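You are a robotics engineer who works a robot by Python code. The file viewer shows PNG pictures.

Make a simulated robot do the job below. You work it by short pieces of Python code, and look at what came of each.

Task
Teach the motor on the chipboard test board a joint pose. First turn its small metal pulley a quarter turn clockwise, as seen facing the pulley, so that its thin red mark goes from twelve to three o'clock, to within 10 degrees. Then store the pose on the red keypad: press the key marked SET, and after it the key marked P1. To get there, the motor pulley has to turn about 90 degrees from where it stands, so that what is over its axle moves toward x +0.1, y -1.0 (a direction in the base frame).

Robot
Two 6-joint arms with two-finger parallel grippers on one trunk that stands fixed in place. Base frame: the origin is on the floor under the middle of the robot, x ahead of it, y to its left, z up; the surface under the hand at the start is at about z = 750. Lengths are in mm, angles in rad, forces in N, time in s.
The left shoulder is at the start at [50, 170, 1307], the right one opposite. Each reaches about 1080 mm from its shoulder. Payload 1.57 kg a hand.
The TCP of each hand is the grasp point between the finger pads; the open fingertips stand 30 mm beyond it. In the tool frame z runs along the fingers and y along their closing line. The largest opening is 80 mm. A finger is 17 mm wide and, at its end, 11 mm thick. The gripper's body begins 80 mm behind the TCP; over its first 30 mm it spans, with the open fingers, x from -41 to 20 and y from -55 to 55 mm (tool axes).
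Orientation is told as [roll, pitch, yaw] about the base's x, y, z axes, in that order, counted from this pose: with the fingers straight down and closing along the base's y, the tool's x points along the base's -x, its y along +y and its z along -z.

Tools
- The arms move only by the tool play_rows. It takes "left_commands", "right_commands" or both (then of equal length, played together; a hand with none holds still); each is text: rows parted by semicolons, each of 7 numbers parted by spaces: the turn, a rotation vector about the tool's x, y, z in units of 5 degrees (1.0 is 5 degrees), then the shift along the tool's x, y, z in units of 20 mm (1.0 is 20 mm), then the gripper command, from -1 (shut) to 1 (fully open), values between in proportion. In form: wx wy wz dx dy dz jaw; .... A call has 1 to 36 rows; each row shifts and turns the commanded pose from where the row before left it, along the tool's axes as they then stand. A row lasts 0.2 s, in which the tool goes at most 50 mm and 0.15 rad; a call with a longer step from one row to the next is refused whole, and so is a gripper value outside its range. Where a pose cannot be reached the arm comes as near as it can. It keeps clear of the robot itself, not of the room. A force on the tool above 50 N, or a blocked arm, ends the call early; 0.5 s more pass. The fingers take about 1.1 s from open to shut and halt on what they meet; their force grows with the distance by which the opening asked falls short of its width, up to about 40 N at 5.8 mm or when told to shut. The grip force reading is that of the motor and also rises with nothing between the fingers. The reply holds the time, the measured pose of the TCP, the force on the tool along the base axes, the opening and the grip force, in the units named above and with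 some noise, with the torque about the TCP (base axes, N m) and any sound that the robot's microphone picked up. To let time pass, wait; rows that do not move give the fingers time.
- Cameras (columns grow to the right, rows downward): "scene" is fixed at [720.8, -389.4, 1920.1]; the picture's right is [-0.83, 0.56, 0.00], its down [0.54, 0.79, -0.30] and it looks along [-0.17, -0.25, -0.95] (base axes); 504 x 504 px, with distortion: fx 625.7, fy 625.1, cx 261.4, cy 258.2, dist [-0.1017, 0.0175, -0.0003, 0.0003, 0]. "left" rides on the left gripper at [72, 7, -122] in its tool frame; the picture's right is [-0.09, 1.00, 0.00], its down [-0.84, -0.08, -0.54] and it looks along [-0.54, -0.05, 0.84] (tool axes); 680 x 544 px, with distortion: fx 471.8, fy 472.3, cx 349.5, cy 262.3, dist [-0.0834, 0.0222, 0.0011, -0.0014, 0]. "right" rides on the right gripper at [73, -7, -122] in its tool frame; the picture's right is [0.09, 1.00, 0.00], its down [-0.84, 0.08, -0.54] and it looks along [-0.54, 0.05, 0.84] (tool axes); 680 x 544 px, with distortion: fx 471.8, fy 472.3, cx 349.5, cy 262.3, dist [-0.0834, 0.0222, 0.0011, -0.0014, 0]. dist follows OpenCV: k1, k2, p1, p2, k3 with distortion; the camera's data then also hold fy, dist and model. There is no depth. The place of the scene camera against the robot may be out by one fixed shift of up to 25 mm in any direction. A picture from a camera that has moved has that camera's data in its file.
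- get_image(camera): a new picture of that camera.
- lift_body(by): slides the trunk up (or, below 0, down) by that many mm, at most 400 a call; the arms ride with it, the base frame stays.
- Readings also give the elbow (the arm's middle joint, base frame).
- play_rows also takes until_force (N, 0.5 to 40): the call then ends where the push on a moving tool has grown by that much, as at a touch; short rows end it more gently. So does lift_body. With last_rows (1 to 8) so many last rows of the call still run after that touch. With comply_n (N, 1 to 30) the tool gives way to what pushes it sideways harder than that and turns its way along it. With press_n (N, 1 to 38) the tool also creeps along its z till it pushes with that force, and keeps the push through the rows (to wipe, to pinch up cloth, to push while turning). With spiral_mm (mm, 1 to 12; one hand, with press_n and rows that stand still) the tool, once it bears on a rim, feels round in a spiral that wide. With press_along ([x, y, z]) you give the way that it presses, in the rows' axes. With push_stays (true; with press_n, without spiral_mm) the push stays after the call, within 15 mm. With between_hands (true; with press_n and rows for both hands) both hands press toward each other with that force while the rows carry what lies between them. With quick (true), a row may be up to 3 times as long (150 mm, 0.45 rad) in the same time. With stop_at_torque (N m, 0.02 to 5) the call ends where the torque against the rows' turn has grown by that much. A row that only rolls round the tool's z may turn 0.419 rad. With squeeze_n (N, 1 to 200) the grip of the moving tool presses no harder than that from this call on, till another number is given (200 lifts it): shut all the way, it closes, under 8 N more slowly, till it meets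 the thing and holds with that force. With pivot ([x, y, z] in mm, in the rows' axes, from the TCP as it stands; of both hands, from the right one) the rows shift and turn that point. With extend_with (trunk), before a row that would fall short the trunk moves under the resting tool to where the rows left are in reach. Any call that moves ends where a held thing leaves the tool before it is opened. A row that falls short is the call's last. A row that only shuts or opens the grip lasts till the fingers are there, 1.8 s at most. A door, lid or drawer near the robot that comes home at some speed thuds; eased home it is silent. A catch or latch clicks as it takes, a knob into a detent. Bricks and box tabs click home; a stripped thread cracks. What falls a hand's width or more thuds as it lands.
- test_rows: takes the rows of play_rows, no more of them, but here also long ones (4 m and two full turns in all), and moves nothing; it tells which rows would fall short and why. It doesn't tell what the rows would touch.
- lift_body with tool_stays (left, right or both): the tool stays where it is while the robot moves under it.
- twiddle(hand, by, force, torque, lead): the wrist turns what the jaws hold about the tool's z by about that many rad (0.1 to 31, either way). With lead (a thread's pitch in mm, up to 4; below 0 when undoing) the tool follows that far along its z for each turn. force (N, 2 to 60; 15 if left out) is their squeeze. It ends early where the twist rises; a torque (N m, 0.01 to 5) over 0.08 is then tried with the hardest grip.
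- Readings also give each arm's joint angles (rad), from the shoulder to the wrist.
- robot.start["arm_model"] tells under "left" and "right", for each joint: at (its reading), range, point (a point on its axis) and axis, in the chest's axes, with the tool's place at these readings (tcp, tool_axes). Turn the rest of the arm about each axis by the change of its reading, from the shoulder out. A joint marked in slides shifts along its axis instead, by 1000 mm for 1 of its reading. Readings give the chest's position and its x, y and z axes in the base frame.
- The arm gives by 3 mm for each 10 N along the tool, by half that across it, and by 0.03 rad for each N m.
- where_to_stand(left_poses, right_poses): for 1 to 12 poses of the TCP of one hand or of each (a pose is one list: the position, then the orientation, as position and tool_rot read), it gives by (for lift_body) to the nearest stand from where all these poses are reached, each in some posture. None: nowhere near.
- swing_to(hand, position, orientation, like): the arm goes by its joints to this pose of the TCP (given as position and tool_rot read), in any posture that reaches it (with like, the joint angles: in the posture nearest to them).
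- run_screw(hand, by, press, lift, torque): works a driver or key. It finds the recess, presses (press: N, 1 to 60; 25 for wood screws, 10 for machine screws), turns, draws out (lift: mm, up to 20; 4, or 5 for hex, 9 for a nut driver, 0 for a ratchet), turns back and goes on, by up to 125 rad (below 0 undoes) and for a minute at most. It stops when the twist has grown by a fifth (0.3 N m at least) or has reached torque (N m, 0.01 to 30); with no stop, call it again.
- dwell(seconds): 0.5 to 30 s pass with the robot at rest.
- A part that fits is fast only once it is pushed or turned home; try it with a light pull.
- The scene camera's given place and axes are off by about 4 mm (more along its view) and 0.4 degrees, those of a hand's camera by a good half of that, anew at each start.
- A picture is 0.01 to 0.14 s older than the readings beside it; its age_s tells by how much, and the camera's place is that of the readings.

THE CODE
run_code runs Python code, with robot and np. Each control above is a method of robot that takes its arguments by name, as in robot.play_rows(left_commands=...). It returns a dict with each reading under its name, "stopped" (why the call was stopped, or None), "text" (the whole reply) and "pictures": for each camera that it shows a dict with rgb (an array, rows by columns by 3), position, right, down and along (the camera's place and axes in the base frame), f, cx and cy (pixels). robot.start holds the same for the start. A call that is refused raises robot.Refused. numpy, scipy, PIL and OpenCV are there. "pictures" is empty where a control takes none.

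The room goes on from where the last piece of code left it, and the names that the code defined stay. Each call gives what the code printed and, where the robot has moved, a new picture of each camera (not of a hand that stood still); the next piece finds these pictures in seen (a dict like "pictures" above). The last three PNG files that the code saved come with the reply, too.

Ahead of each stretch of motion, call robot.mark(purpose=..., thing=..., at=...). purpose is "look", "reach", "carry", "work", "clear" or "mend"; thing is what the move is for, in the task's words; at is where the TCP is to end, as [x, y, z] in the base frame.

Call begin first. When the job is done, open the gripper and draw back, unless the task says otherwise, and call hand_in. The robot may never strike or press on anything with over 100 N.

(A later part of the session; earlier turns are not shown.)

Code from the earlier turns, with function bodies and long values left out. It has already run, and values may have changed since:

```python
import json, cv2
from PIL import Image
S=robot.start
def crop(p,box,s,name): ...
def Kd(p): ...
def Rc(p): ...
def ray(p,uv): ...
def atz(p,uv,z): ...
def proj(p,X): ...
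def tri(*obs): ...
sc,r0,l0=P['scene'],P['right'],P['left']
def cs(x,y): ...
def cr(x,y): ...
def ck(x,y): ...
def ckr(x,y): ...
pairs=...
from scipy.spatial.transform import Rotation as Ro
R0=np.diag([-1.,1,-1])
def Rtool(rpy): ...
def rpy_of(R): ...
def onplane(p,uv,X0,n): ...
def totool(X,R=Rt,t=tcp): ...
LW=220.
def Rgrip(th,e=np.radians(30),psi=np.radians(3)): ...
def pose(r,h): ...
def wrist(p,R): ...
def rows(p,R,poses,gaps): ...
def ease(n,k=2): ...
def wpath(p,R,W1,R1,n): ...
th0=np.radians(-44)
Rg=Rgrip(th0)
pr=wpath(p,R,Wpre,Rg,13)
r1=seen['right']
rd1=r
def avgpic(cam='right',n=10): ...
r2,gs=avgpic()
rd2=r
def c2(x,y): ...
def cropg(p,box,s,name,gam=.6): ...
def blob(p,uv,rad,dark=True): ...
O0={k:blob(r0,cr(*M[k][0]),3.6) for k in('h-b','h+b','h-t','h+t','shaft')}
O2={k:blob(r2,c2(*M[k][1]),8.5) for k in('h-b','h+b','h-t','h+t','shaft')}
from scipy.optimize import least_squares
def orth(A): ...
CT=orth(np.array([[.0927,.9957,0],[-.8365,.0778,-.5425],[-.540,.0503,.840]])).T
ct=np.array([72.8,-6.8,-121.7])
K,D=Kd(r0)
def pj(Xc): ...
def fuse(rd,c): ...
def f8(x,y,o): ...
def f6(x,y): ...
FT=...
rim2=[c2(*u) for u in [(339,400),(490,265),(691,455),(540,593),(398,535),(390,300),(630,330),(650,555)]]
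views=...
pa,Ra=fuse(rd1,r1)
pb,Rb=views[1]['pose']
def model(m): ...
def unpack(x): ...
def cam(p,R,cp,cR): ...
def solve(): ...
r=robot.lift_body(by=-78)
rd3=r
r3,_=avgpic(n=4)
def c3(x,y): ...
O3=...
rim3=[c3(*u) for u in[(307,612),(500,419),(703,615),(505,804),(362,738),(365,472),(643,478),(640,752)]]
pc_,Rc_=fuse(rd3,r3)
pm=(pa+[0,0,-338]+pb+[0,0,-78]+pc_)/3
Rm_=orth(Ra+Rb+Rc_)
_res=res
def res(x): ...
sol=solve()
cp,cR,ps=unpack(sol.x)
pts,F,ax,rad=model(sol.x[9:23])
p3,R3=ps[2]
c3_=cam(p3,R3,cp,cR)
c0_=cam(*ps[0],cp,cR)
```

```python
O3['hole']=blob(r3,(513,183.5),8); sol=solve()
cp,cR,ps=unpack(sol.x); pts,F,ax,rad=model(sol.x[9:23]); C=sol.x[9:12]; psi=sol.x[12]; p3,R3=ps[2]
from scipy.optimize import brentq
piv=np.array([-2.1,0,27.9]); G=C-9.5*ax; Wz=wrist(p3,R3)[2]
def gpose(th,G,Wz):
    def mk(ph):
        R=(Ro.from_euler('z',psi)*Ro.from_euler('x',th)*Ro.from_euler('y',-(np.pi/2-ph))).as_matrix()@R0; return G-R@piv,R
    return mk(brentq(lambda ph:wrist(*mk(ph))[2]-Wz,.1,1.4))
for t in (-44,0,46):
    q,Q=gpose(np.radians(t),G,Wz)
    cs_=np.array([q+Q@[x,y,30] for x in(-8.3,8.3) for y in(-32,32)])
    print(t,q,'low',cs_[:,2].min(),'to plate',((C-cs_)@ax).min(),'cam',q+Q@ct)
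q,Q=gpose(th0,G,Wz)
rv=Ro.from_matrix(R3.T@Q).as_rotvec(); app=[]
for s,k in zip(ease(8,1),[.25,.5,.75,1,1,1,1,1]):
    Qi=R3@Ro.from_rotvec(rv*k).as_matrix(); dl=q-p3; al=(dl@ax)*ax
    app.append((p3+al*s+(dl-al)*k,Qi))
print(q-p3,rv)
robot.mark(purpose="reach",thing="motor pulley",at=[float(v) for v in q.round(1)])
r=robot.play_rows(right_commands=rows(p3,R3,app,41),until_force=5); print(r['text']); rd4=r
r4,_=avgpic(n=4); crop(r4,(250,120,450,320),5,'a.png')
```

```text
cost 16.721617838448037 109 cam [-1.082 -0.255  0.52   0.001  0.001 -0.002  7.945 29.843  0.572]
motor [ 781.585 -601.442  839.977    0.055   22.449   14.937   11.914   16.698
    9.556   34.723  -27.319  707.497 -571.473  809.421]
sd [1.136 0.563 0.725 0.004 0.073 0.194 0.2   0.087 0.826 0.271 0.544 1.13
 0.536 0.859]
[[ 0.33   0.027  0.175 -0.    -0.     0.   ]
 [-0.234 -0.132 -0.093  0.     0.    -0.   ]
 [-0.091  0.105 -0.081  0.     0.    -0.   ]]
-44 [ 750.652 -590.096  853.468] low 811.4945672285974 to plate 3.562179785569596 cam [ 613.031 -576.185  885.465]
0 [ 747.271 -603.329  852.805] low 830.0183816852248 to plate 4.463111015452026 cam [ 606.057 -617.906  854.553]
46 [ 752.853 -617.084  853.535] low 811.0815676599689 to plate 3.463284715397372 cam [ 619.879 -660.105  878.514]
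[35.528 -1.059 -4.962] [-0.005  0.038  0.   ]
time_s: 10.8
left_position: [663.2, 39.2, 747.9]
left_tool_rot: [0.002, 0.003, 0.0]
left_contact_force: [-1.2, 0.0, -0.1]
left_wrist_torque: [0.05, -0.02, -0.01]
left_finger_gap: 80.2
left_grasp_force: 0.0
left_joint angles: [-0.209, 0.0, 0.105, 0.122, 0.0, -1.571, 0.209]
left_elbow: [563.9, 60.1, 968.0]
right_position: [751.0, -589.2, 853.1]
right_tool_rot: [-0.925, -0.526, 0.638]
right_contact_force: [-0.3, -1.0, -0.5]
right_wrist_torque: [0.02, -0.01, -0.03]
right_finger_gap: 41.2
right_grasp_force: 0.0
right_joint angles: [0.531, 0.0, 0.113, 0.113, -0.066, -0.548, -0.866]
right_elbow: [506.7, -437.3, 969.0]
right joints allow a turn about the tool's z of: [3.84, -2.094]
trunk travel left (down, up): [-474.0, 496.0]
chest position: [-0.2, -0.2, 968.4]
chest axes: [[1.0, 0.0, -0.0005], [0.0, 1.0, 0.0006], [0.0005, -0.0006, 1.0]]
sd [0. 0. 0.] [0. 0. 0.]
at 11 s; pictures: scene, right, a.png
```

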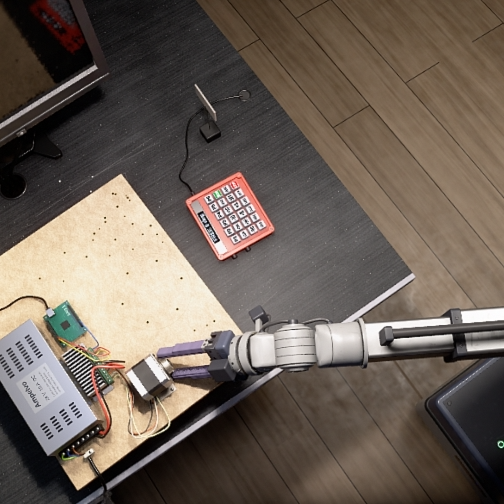

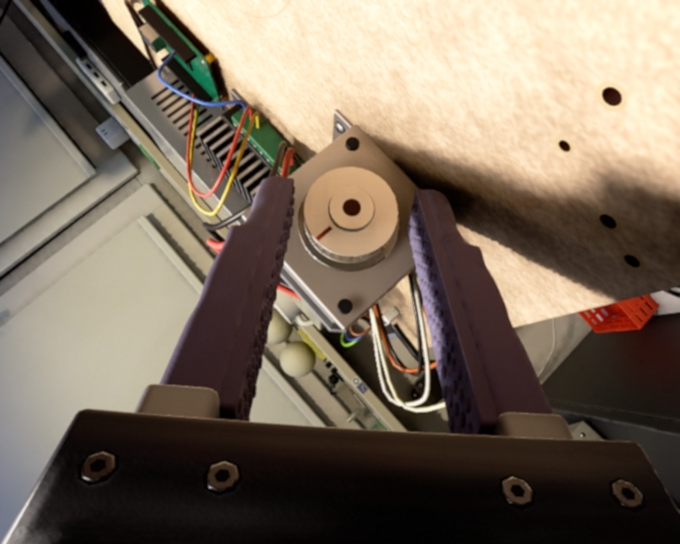

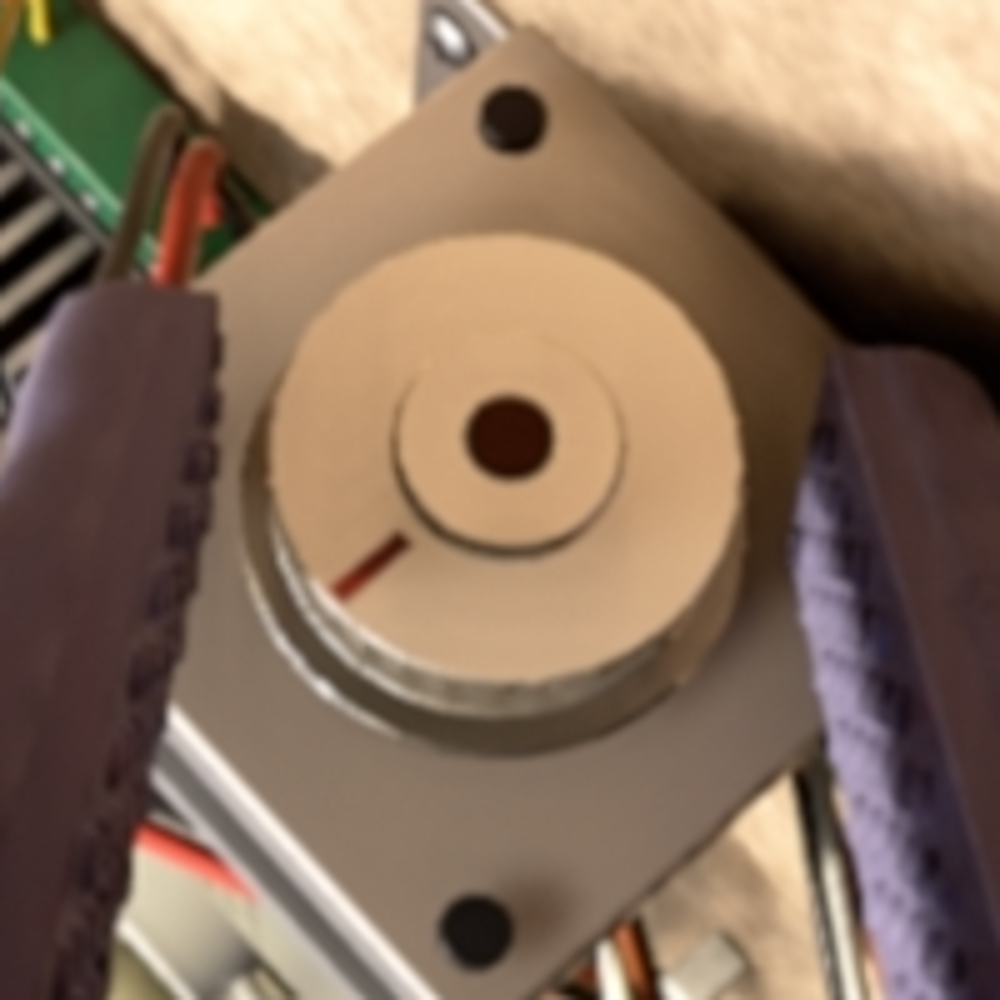

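```python
def c4(x,y): return (250+(x+.5)/5-.5,120+(y+.5)/5-.5)
O4={'h-b':blob(r4,c4(513,120),11),'h+t':blob(r4,c4(476,931),10),'shaft':blob(r4,c4(509,437),12),'s-':c4(450,32),'hole':blob(r4,(564,146),10)}
rim4=[c4(*u) for u in[(270,445),(505,232),(744,470),(510,683),(332,608),(335,297),(675,305),(672,622)]]
views.append(dict(pose=fuse(rd4,r4),obs=O4,rim=rim4)); sol=solve()
cp,cR,ps=unpack(sol.x); pts,F,ax,rad=model(sol.x[9:23]); C=sol.x[9:12]; psi=sol.x[12]; p4,R4=ps[3]
print('pose',p4,q,Ro.from_matrix(Q.T@R4).as_rotvec(),'wrist',wrist(p4,R4))
for s in (0,2.5,6,9.5,11.9): print(s,R4.T@(C-s*ax-p4))
```

```text
cost 19.18360381727431 133 cam [-1.038 -0.316  0.524  0.     0.    -0.002  7.947 29.844  0.57 ]
motor [ 781.679 -601.477  840.077    0.055   22.449   14.912   11.922   16.65
    9.613   34.821  -27.477  707.612 -571.504  809.47 ]
sd [1.064 0.487 0.618 0.003 0.07  0.18  0.189 0.077 0.715 0.264 0.43  1.072
 0.47  0.769]
[[ 0.346  0.061  0.17  -0.    -0.     0.   ]
 [-0.193 -0.167 -0.001  0.     0.    -0.   ]
 [-0.043  0.071  0.013  0.     0.    -0.   ]
 [-0.104  0.033 -0.182  0.    -0.     0.   ]]
pose [ 750.456 -589.908  853.284] [ 750.652 -590.096  853.468] [-0.002 -0.003  0.006] wrist [ 592.447 -488.459  967.919]
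0 [-9.107 -0.393 34.641]
2.5 [-7.302 -0.401 32.912]
6 [-4.774 -0.413 30.491]
9.5 [-2.246 -0.424 28.071]
11.9 [-0.512 -0.432 26.411]
at 11 s; pictures: none, as the robot has not moved
```

```python
G=C-9.5*ax; piv=R4.T@(G-p4); piv[1]=0; Wz=wrist(p4,R4)[2]
turn=[gpose(th0+np.pi/2*s,G,Wz) for s in ease(22)]
q0,Q0=gpose(th0,G,Wz)
print(robot.test_rows(right_commands=rows(p4,R4,turn,0))['text'])
robot.mark(purpose="work",thing="motor pulley",at=[float(v) for v in turn[-1][0].round(1)])
r=robot.play_rows(right_commands="0 0 0 0 0 0 -1",squeeze_n=10); print(r['text']); rd5=r
r5,_=avgpic(n=4); crop(r5,(250,120,450,320),5,'a.png')
```

```text
every row is in reach
time_s: 11.9
left_position: [663.1, 39.0, 748.1]
left_tool_rot: [0.002, 0.003, 0.0]
left_contact_force: [0.6, 0.1, 0.3]
left_mean force: [-0.09, -0.3, 0.28]
left_wrist_torque: [-0.01, 0.02, -0.02]
left_finger_gap: 80.2
left_grasp_force: 0.0
left_joint angles: [-0.209, 0.0, 0.105, 0.122, 0.0, -1.571, 0.209]
left_elbow: [563.9, 60.1, 968.0]
right_position: [750.0, -590.6, 853.0]
right_tool_rot: [-0.925, -0.526, 0.638]
right_contact_force: [0.8, -3.2, 1.8]
right_mean force: [0.14, -0.58, 0.16]
right_wrist_torque: [-0.02, 0.0, -0.01]
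right_finger_gap: 32.7
right_grasp_force: 12.2
right_joint angles: [0.531, 0.0, 0.115, 0.115, -0.066, -0.548, -0.866]
right_elbow: [507.4, -436.5, 968.0]
right joints allow a turn about the tool's z of: [3.84, -2.094]
trunk travel left (down, up): [-474.0, 496.0]
chest position: [-0.3, -0.3, 968.4]
chest axes: [[1.0, -0.0001, -0.0004], [0.0001, 1.0, 0.0007], [0.0004, -0.0007, 1.0]]
sd [0. 0. 0.] [0. 0. 0.]
at 12 s; pictures: scene, right, a.png
```

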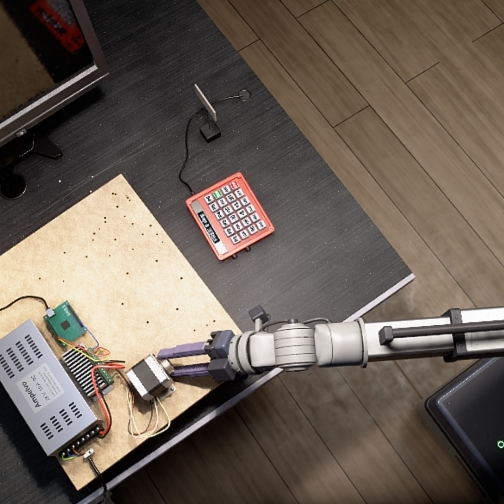

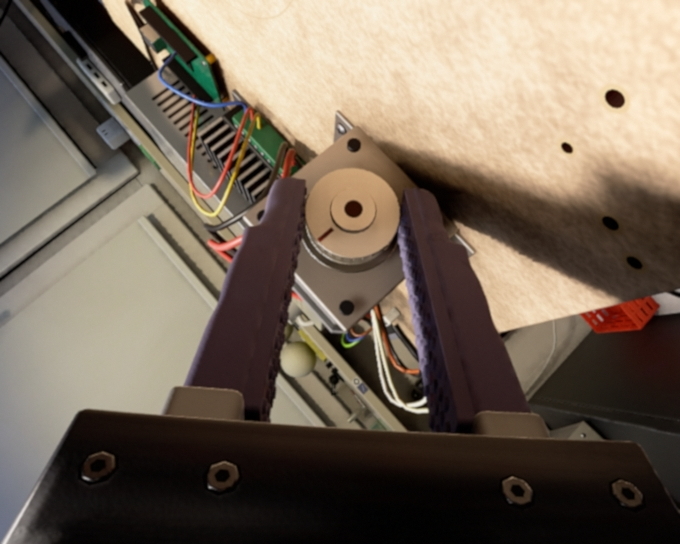

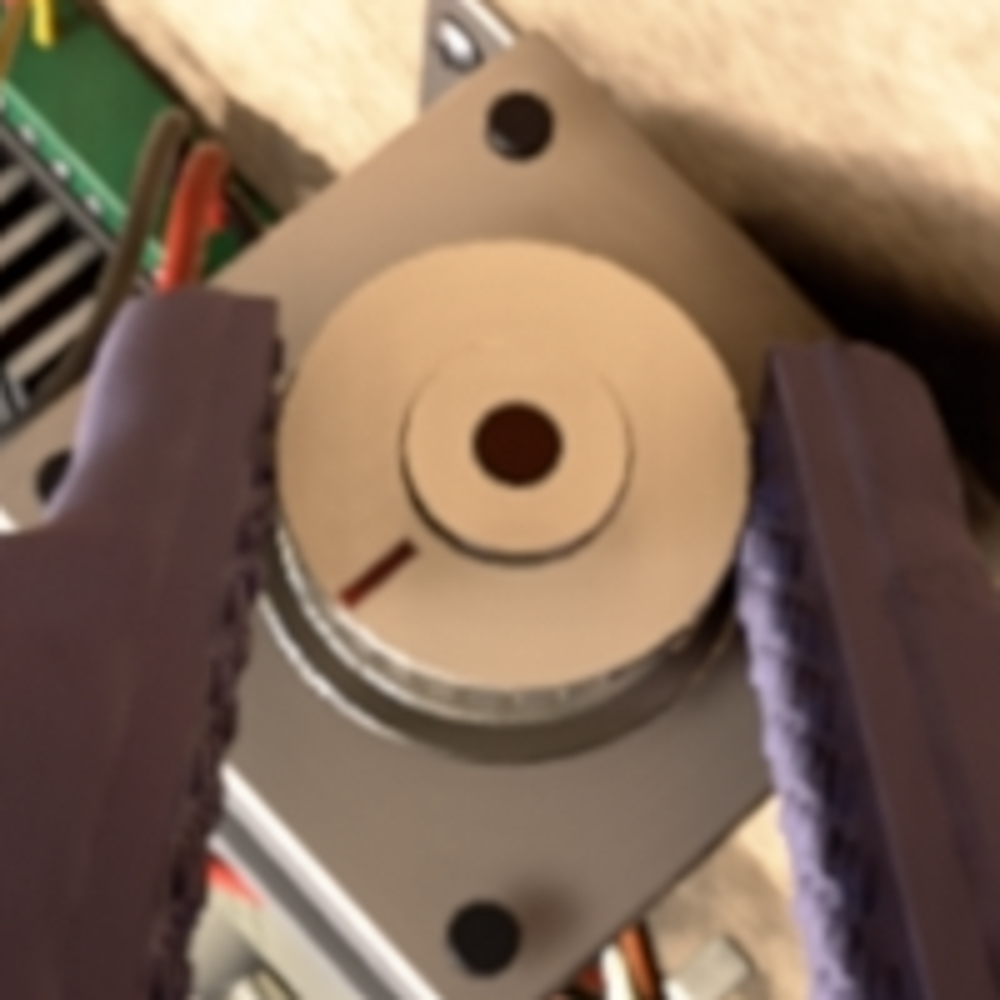

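```python
turn=[gpose(th0+np.pi/2*s,G,Wz) for s in ease(30,3)]
r=robot.play_rows(right_commands=rows(p4,orth(R4+Q0),turn,0),until_force=25); print(r['text']); rd6=r
r6,_=avgpic(n=4); crop(r6,(250,120,450,320),5,'a.png')
def disp(name='b.png'):
    s,_=avgpic('scene',4)
    Image.fromarray(s['rgb']).crop((175,160,285,270)).resize((990,990),Image.LANCZOS).rotate(-122,Image.BICUBIC).save(name)
disp()
```

```text
time_s: 18.4
left_position: [663.2, 39.0, 747.9]
left_tool_rot: [0.002, 0.003, 0.0]
left_contact_force: [-0.6, 0.5, 0.0]
left_wrist_torque: [0.0, -0.02, -0.02]
left_finger_gap: 80.2
left_grasp_force: 0.1
left_joint angles: [-0.209, 0.0, 0.105, 0.122, 0.0, -1.571, 0.209]
left_elbow: [563.9, 60.1, 968.0]
right_position: [752.3, -615.3, 853.3]
right_tool_rot: [0.948, -0.477, -0.511]
right_contact_force: [-1.4, 1.7, 0.0]
right_wrist_torque: [0.07, -0.07, 0.04]
right_finger_gap: 32.7
right_grasp_force: 11.0
right_joint angles: [0.794, 0.0, 0.201, 0.201, 1.025, -1.539, -0.548]
right_elbow: [541.6, -674.6, 972.4]
right joints allow a turn about the tool's z of: [3.491, -2.443]
trunk travel left (down, up): [-474.0, 496.0]
chest position: [-0.2, -0.3, 968.3]
chest axes: [[1.0, 0.0, -0.0005], [0.0, 1.0, 0.0007], [0.0005, -0.0007, 1.0]]
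sd [0. 0. 0.] [0. 0. 0.]
sd [0. 0. 0.] [0. 0. 0.]
at 18 s; pictures: scene, right, a.png, b.png
```

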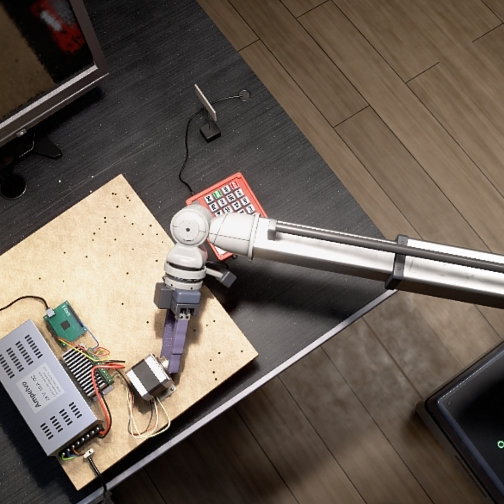

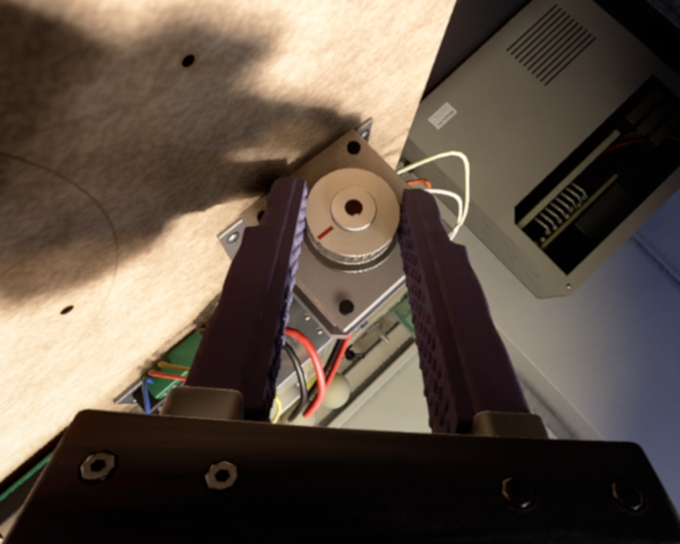

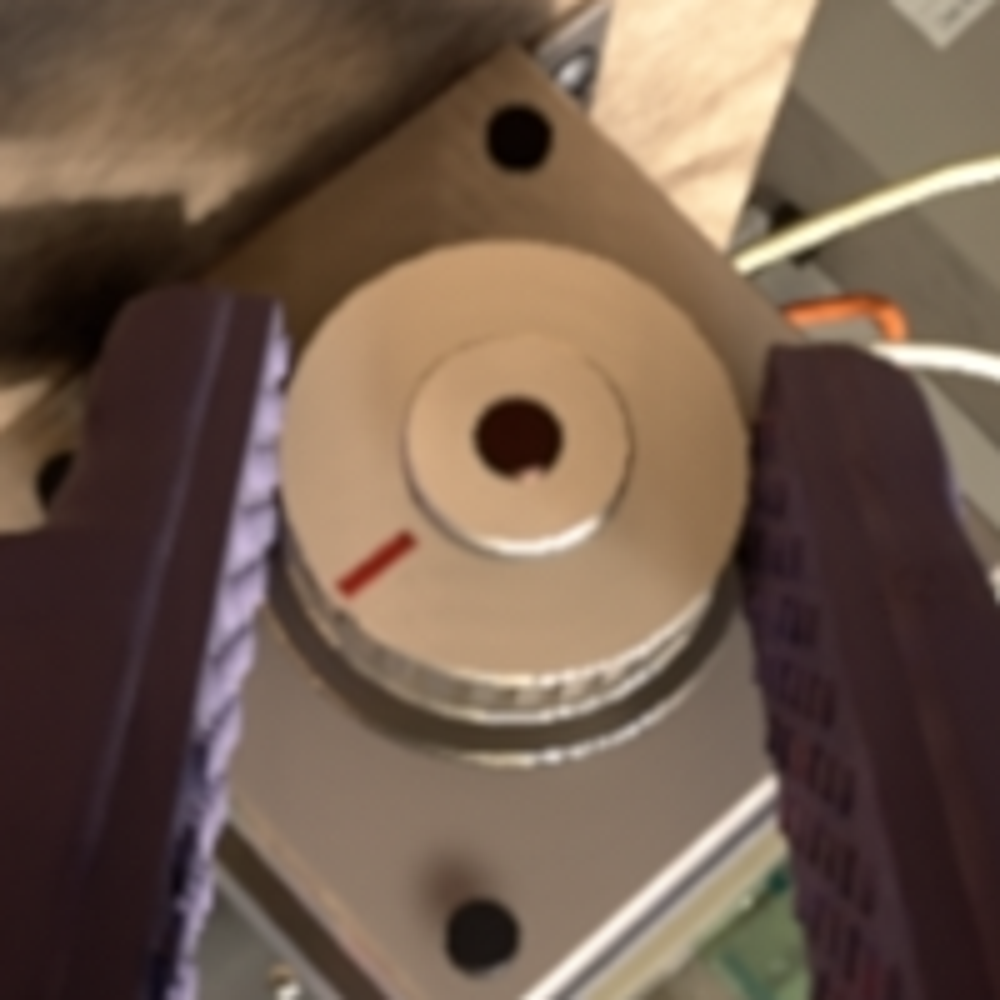

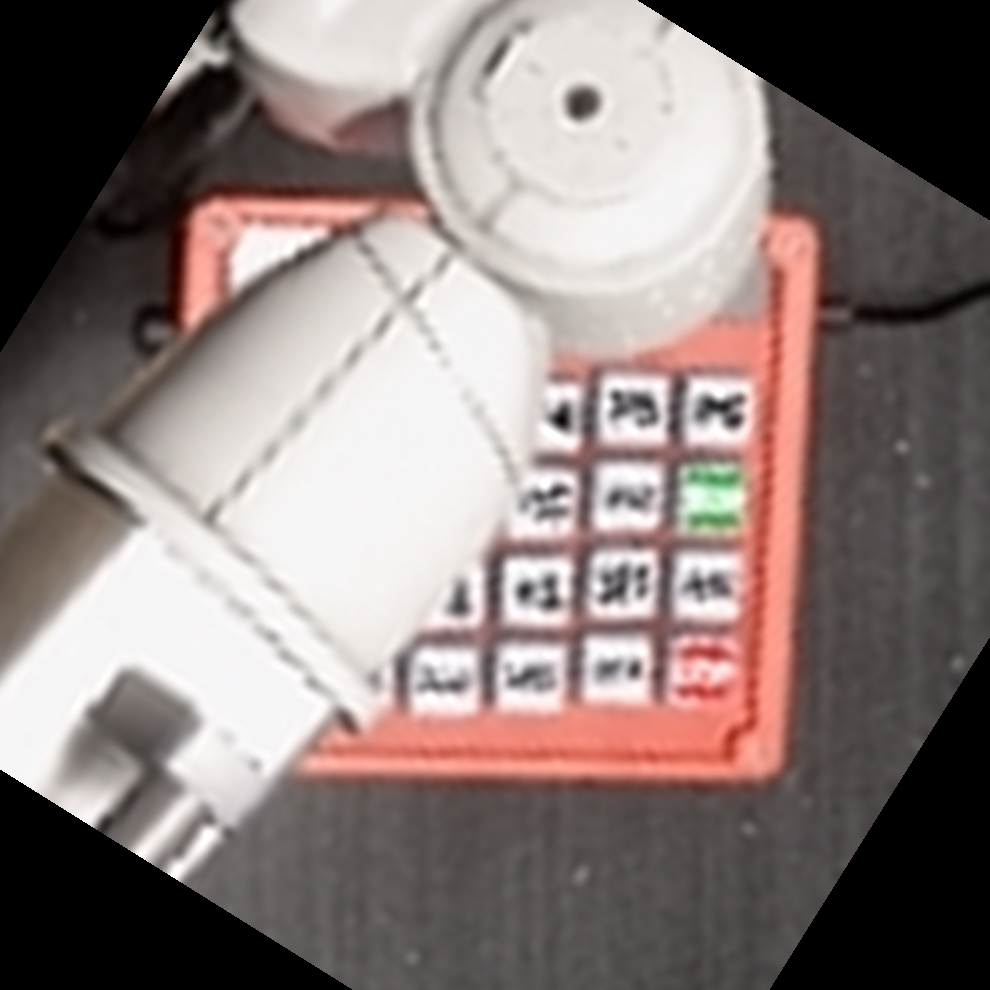

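```python
p6,R6=fuse(rd6,r6); c6=cam(p6,R6,cp,cR)
hb=onplane(c6,blob(r6,c4(519,138),11),C,ax); ht=onplane(c6,blob(r6,c4(482,936),10),C,ax); off=(hb+ht)/2-C
print('offset',off,'diag',np.degrees(np.arctan2(-(ht-hb)[1],(ht-hb)[2])))
m=onplane(c6,c4(343,591),F,ax)-F-off; ang=np.degrees(np.arctan2(-m[1],m[2])); print('mark',m,ang)
print('sign',atz(sc,(210,127.5),765),[atz(sc,u,z) for z in(830,870) for u in[(195.5,84.5),(216,112)]])
if abs(ang-90)<3:
    back=[(p6,R6)]*4+[(p6-22*s*ax,R6) for s in ease(4,1)]
    robot.mark(purpose="clear",thing="motor pulley",at=[float(v) for v in back[-1][0].round(1)])
    r=robot.play_rows(right_commands=rows(p6,R6,back[:1],39.5)); print(r['right_finger_gap'],r['right_contact_force'])
    if r['right_finger_gap']>37:
        r=robot.play_rows(right_commands=rows(p6,R6,back[4:],39.5)); print(r['text']); rd7=r
        r7,_=avgpic(n=4); crop(r7,(250,120,450,320),5,'a.png')
```

```text
offset [-0.031  0.559  0.012] diag 45.09244734614606
mark [  0.851 -15.355  -0.249] 90.92967776686524
sign [ 444.27  -985.583  765.   ] [array([  430.828, -1051.736,   830.   ]), array([ 431.188, -974.651,  830.   ]), array([  441.468, -1027.433,   870.   ]), array([ 441.815, -953.176,  870.   ])]
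39.7 [0.2, -0.1, 0.1]
time_s: 20.9
left_position: [663.2, 38.9, 748.0]
left_tool_rot: [0.002, 0.003, 0.0]
left_contact_force: [-0.8, 0.3, -0.2]
left_wrist_torque: [0.01, 0.02, 0.01]
left_finger_gap: 80.2
left_grasp_force: 0.0
left_joint angles: [-0.209, 0.0, 0.105, 0.122, 0.0, -1.571, 0.209]
left_elbow: [563.9, 60.1, 968.0]
right_position: [731.9, -618.4, 853.4]
right_tool_rot: [0.951, -0.475, -0.513]
right_contact_force: [-0.8, 1.0, -0.5]
right_wrist_torque: [-0.02, 0.01, 0.01]
right_finger_gap: 39.7
right_grasp_force: 0.0
right_joint angles: [0.815, 0.0, 0.195, 0.195, 1.026, -1.557, -0.559]
right_elbow: [522.7, -673.3, 970.5]
right joints allow a turn about the tool's z of: [3.491, -2.443]
trunk travel left (down, up): [-474.0, 496.0]
chest position: [-0.2, -0.5, 968.4]
chest axes: [[1.0, 0.0, -0.0005], [0.0, 1.0, 0.001], [0.0005, -0.001, 1.0]]
sd [0. 0. 0.] [0. 0. 0.]
at 21 s; pictures: scene, right, a.png
```

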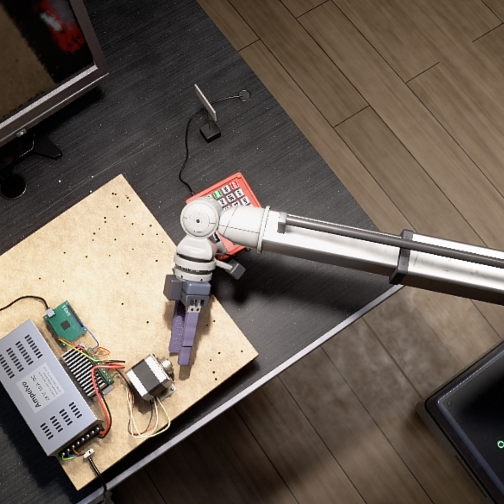

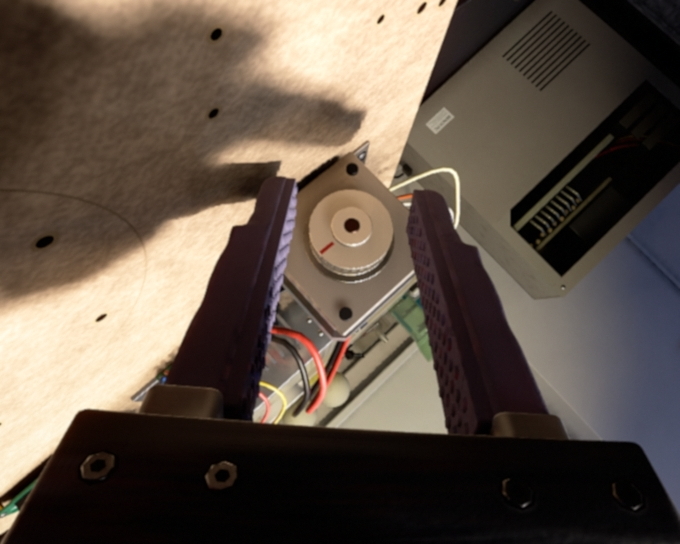

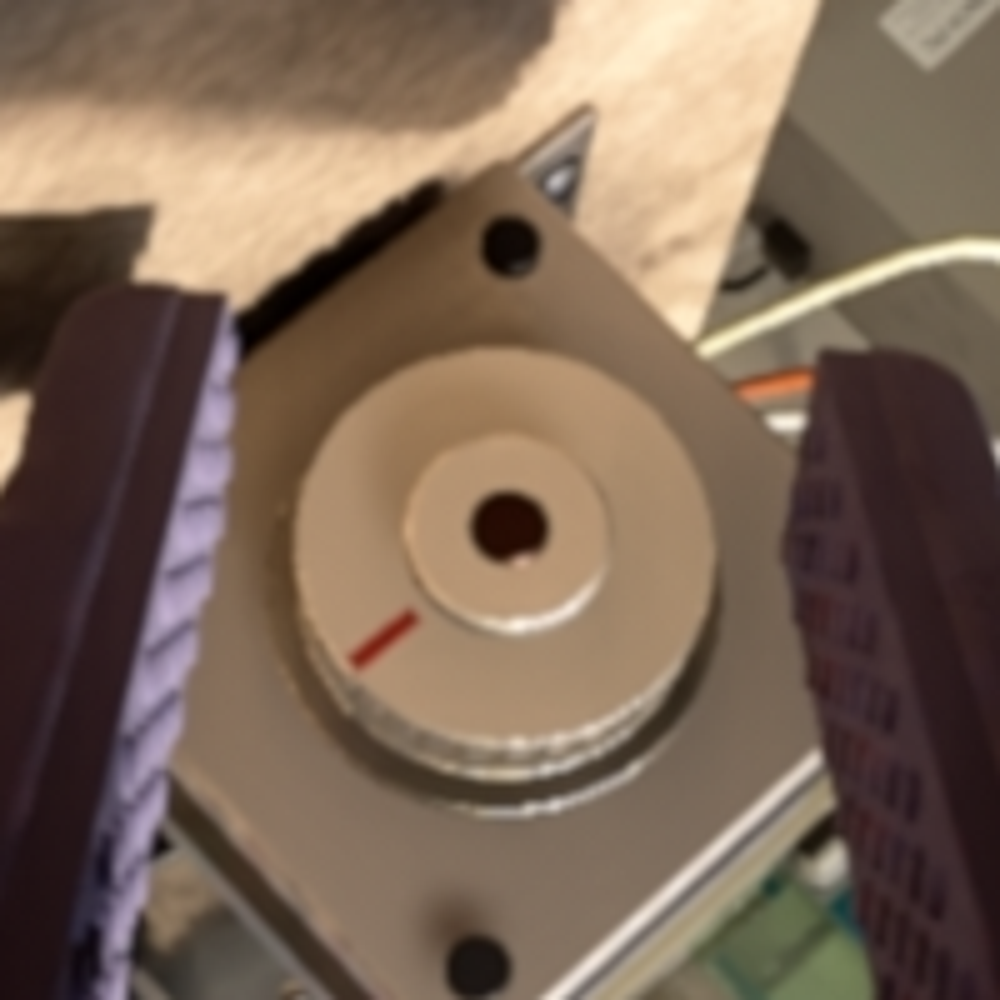

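```python
p7,R7=fuse(rd7,r7)
Rk=(Ro.from_euler('z',-4,degrees=True)*Ro.from_euler('x',21,degrees=True)*Ro.from_euler('y',-22,degrees=True)).as_matrix()@R0
tipc=np.array([7.5,-8,29.8])
SET=np.array([502,-816,786.]);P1=np.array([539,-740,785.])
Wk=SET+[-1.5,-1.5,0]-Rk@tipc-LW*Rk[:,2]
path=wpath(p7+[0,0,62],R7,Wk,Rk,14)
for q,Q in path:
    b=np.array([q+Q@[x,y,z] for x in(-41,20) for y in(-55,55) for z in(-80,-110)])
    print((q+Q@tipc).round(),'body ymin',b[:,1].min().round(),'zmin',b[:,2].min().round(),'cam',(q+Q@ct).round())
print(robot.test_rows(right_commands=rows(p7+[0,0,62],R7,path,0))['text'])
```

```text
[ 739. -609.  888.] body ymin -743.0 zmin 907.0 cam [ 593. -667.  939.]
[ 726. -620.  882.] body ymin -752.0 zmin 904.0 cam [ 581. -677.  937.]
[ 706. -636.  874.] body ymin -766.0 zmin 901.0 cam [ 563. -692.  934.]
[ 686. -653.  866.] body ymin -781.0 zmin 898.0 cam [ 545. -708.  931.]
[ 666. -670.  858.] body ymin -795.0 zmin 895.0 cam [ 527. -723.  929.]
[ 646. -688.  850.] body ymin -810.0 zmin 892.0 cam [ 509. -739.  926.]
[ 625. -706.  843.] body ymin -824.0 zmin 890.0 cam [ 490. -754.  924.]
[ 605. -724.  836.] body ymin -839.0 zmin 888.0 cam [ 472. -770.  922.]
[ 584. -742.  830.] body ymin -854.0 zmin 886.0 cam [ 454. -786.  921.]
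[ 563. -760.  823.] body ymin -869.0 zmin 884.0 cam [ 436. -802.  919.]
[ 543. -779.  818.] body ymin -884.0 zmin 883.0 cam [ 417. -818.  918.]
[ 522. -798.  812.] body ymin -899.0 zmin 882.0 cam [ 399. -834.  917.]
[ 508. -811.  809.] body ymin -909.0 zmin 881.0 cam [ 387. -844.  916.]
[ 500. -818.  807.] body ymin -914.0 zmin 881.0 cam [ 381. -850.  916.]
every row is in reach
at 21 s; pictures: scene
```

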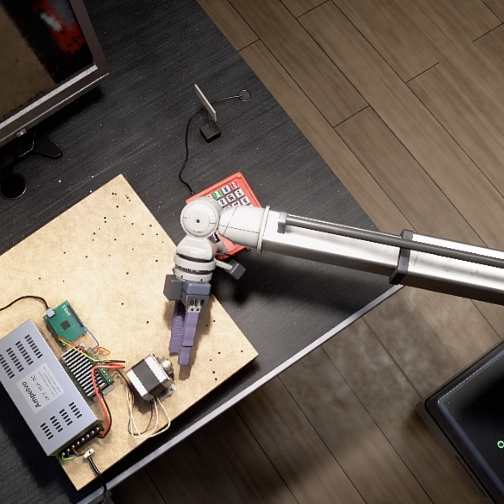

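```python
robot.mark(purpose="reach",thing="key marked SET",at=[float(v) for v in (SET-Rk@tipc).round(1)])
r=robot.lift_body(by=66); print(r['right_position'],r['stopped'])
r=robot.play_rows(right_commands=rows(p7+[0,0,62],R7,path,0),squeeze_n=20); print(r['text']); rd8=r
r8,_=avgpic(n=4); crop(r8,(180,30,620,370),3,'a.png'); disp()
```

```text
[732.6, -618.5, 919.5] None
time_s: 25.4
left_position: [662.3, 40.5, 813.8]
left_tool_rot: [0.002, 0.003, 0.0]
left_contact_force: [-0.4, 0.3, -0.2]
left_wrist_torque: [-0.01, 0.0, 0.01]
left_finger_gap: 80.2
left_grasp_force: 0.1
left_joint angles: [-0.208, 0.0, 0.105, 0.122, 0.0, -1.571, 0.208]
left_elbow: [564.3, 64.9, 1035.7]
right_position: [495.0, -819.8, 843.1]
right_tool_rot: [0.391, -0.359, -0.22]
right_contact_force: [-0.2, 0.0, -0.2]
right_wrist_torque: [-0.04, -0.01, 0.0]
right_finger_gap: 0.0
right_grasp_force: 31.1
right_joint angles: [1.108, 0.0, 0.201, 0.201, 0.518, -1.662, -0.937]
right_elbow: [365.1, -795.6, 1035.7]
right joints allow a turn about the tool's z of: [3.84, -1.92]
trunk travel left (down, up): [-540.0, 430.0]
chest position: [0.2, -0.8, 1035.1]
chest axes: [[1.0, 0.0, -0.0003], [0.0, 1.0, 0.0012], [0.0003, -0.0012, 1.0]]
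sd [0. 0. 0.] [0. 0. 0.]
sd [0. 0. 0.] [0. 0. 0.]
at 25 s; pictures: scene, right, left, a.png, b.png
```

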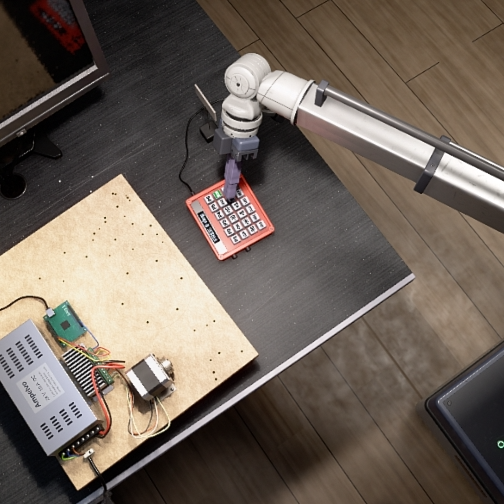

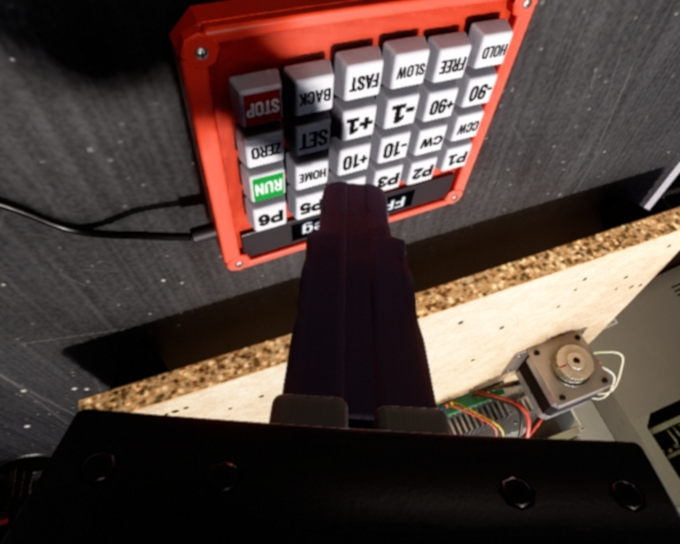

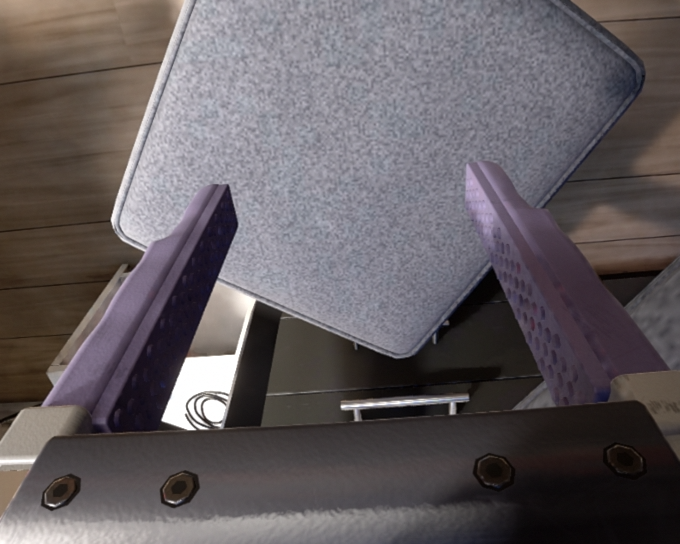

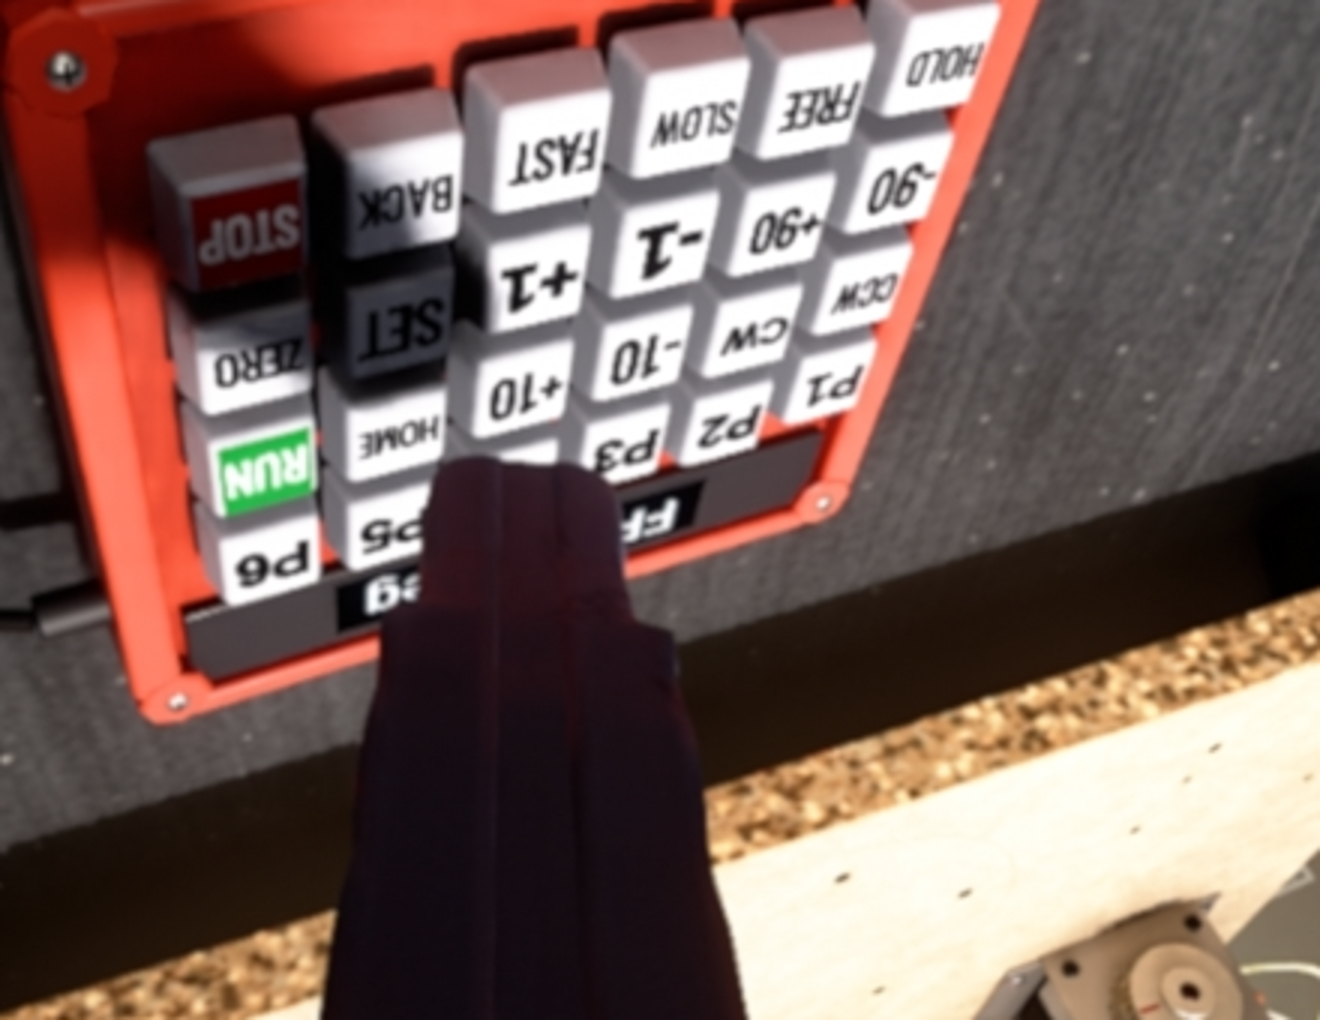

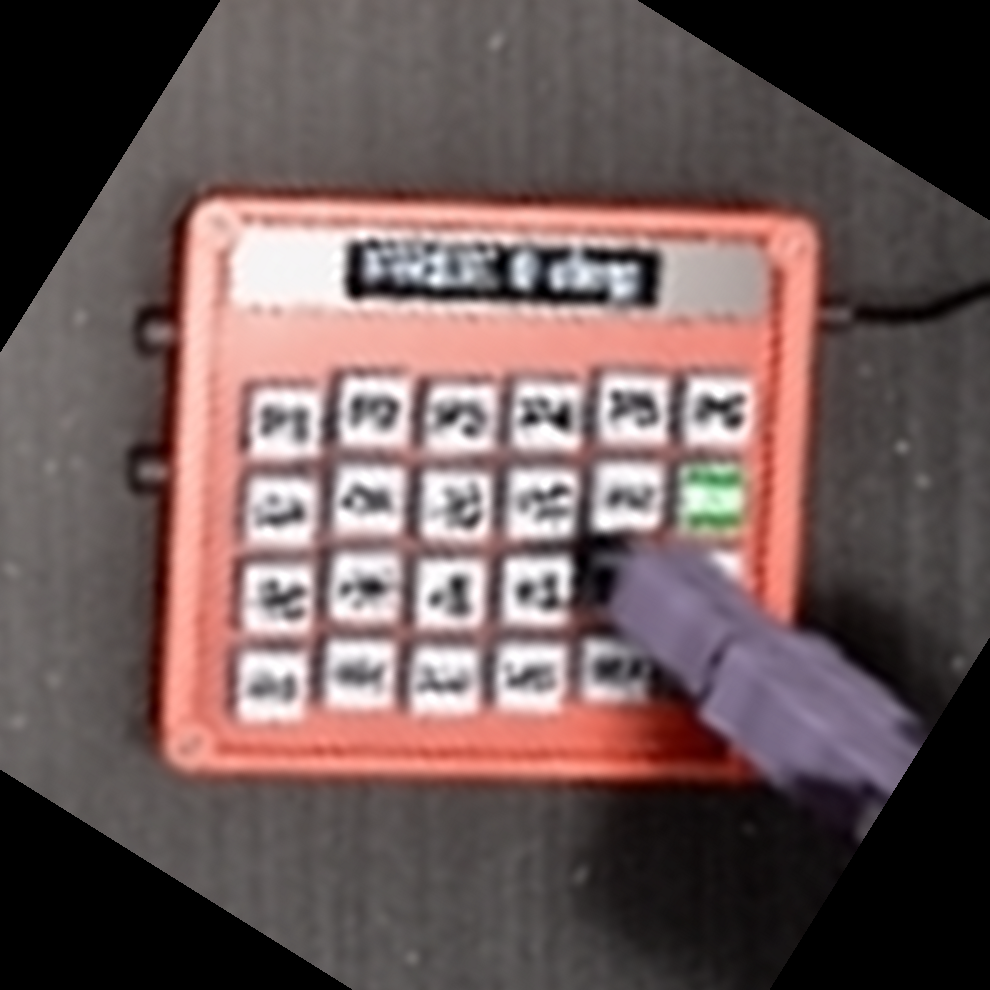

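```python
p8,R8=fuse(rd8,r8); c8=cam(p8,R8,cp,cR); c0_=cam(*ps[0],cp,cR)
print(p8,pose(rd8,'right')[0],path[-1][0]+[0,0,4])
def c8u(x,y): return (180+(x+.5)/3-.5,30+(y+.5)/3-.5)
KP={'SET':((858,658),(400,326)),'P1':((295,360),(833,387)),'P6':((957,400),(273,565)),'HOLD':((310,768),(943,66)),'HOME':((843,522),(398,437)),'+1':((722,655),(538,285)),
'BACK':((876,803),(404,204)),'ZERO':((1000,675),(258,363)),'+10':((703,515),(525,395)),'P2':((426,350),(728,428)),'CCW':((300,490),(862,296)),'s1':((170,97),(821,502)),'s2':((1008,185),(177,701))}
KT={}
for k,(a,b) in KP.items():
    KT[k],e=tri((c0_,ckr(*a)),(c8,c8u(*b))); print(k,KT[k],e)
print('motor shaft',proj(c8,pts['shaft']),c8u(1190,991))
zk=KT['SET'][2]
print('SET corners',[atz(c8,c8u(*u),zk) for u in[(350,292),(450,275),(445,360),(350,378)]])
print('+1 corners',[atz(c8,c8u(*u),zk) for u in[(495,252),(590,235),(577,320),(490,335)]])
print('P1 corners',[atz(c8,c8u(*u),zk) for u in[(803,363),(875,350),(853,410),(785,423)]])
for t in [(8,0,29.8),(8,-6,30),(7.5,-8,29.8),(8.5,-11,30),(-8.5,-11,30),(8.5,11,30),(-8,-6,30),(8,6,30)]:
    X=p8+R8@t; print(t,X,proj(c8,X),proj(c8,[X[0],X[1],zk]))
cropg(r8,(280,100,410,250),7,'a.png',.5)
Image.fromarray(sc['rgb']).crop((175,160,285,270)).resize((990,990),Image.LANCZOS).rotate(-122,Image.BICUBIC).save('b.png')
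```

```text
[ 495.75  -820.355  843.174] [ 495.  -819.8  843.1] [ 496.061 -820.638  842.697]
SET [ 502.988 -816.249  785.205] [0.0, 0.0]
P1 [ 541.066 -743.014  778.251] [0.2, 0.2]
P6 [ 539.541 -837.729  787.646] [0.2, 0.2]
HOLD [ 484.625 -738.982  777.878] [0.1, 0.1]
HOME [ 521.441 -817.618  786.089] [0.2, 0.2]
+1 [ 502.359 -797.263  783.917] [0.1, 0.1]
BACK [ 484.255 -814.842  785.514] [0.2, 0.2]
ZERO [ 501.593 -834.98   787.62 ] [0.1, 0.1]
+10 [ 521.632 -798.361  783.626] [0.2, 0.2]
P2 [ 543.354 -762.214  779.84 ] [0.0, 0.0]
CCW [ 522.54  -741.893  777.88 ] [0.4, 0.4]
s1 [ 583.423 -731.377  768.676] [0.2, 0.2]
s2 [ 574.267 -857.039  782.011] [0.1, 0.1]
motor shaft [[576.778 359.84 ]] (576.3333333333333, 360.0)
SET corners [array([ 495.891, -822.238,  785.205]), array([ 496.55 , -809.47 ,  785.205]), array([ 510.426, -810.443,  785.205]), array([ 509.833, -823.336,  785.205])]
+1 corners [array([ 494.444, -803.595,  785.205]), array([ 494.838, -790.986,  785.205]), array([ 508.526, -791.969,  785.205]), array([ 507.814, -804.201,  785.205])]
P1 corners [array([ 526.613, -754.822,  785.205]), array([ 527.347, -742.465,  785.205]), array([ 539.822, -743.293,  785.205]), array([ 539.056, -755.446,  785.205])]
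(8, 0, 29.8) [ 500.347 -809.733  814.572] [[354.691 183.702]] [[329.198 129.422]]
(8, -6, 30) [ 499.999 -815.261  812.255] [[337.342 181.941]] [[315.135 131.729]]
(7.5, -8, 29.8) [ 500.234 -817.286  811.888] [[331.421 183.008]] [[309.981 133.335]]
(8.5, -11, 30) [ 499.186 -819.815  810.293] [[322.938 179.329]] [[303.299 132.58 ]]
(-8.5, -11, 30) [ 514.722 -823.291  816.254] [[319.907 222.942]] [[297.385 164.695]]
(8.5, 11, 30) [ 500.754 -799.327  818.153] [[386.485 184.976]] [[355.114 124.721]]
(-8, -6, 30) [ 514.622 -818.532  817.865] [[333.787 222.872]] [[308.889 161.864]]
(8, 6, 30) [ 500.855 -804.085  816.542] [[371.959 185.012]] [[343.347 127.434]]
at 25 s; pictures: a.png, b.png
```

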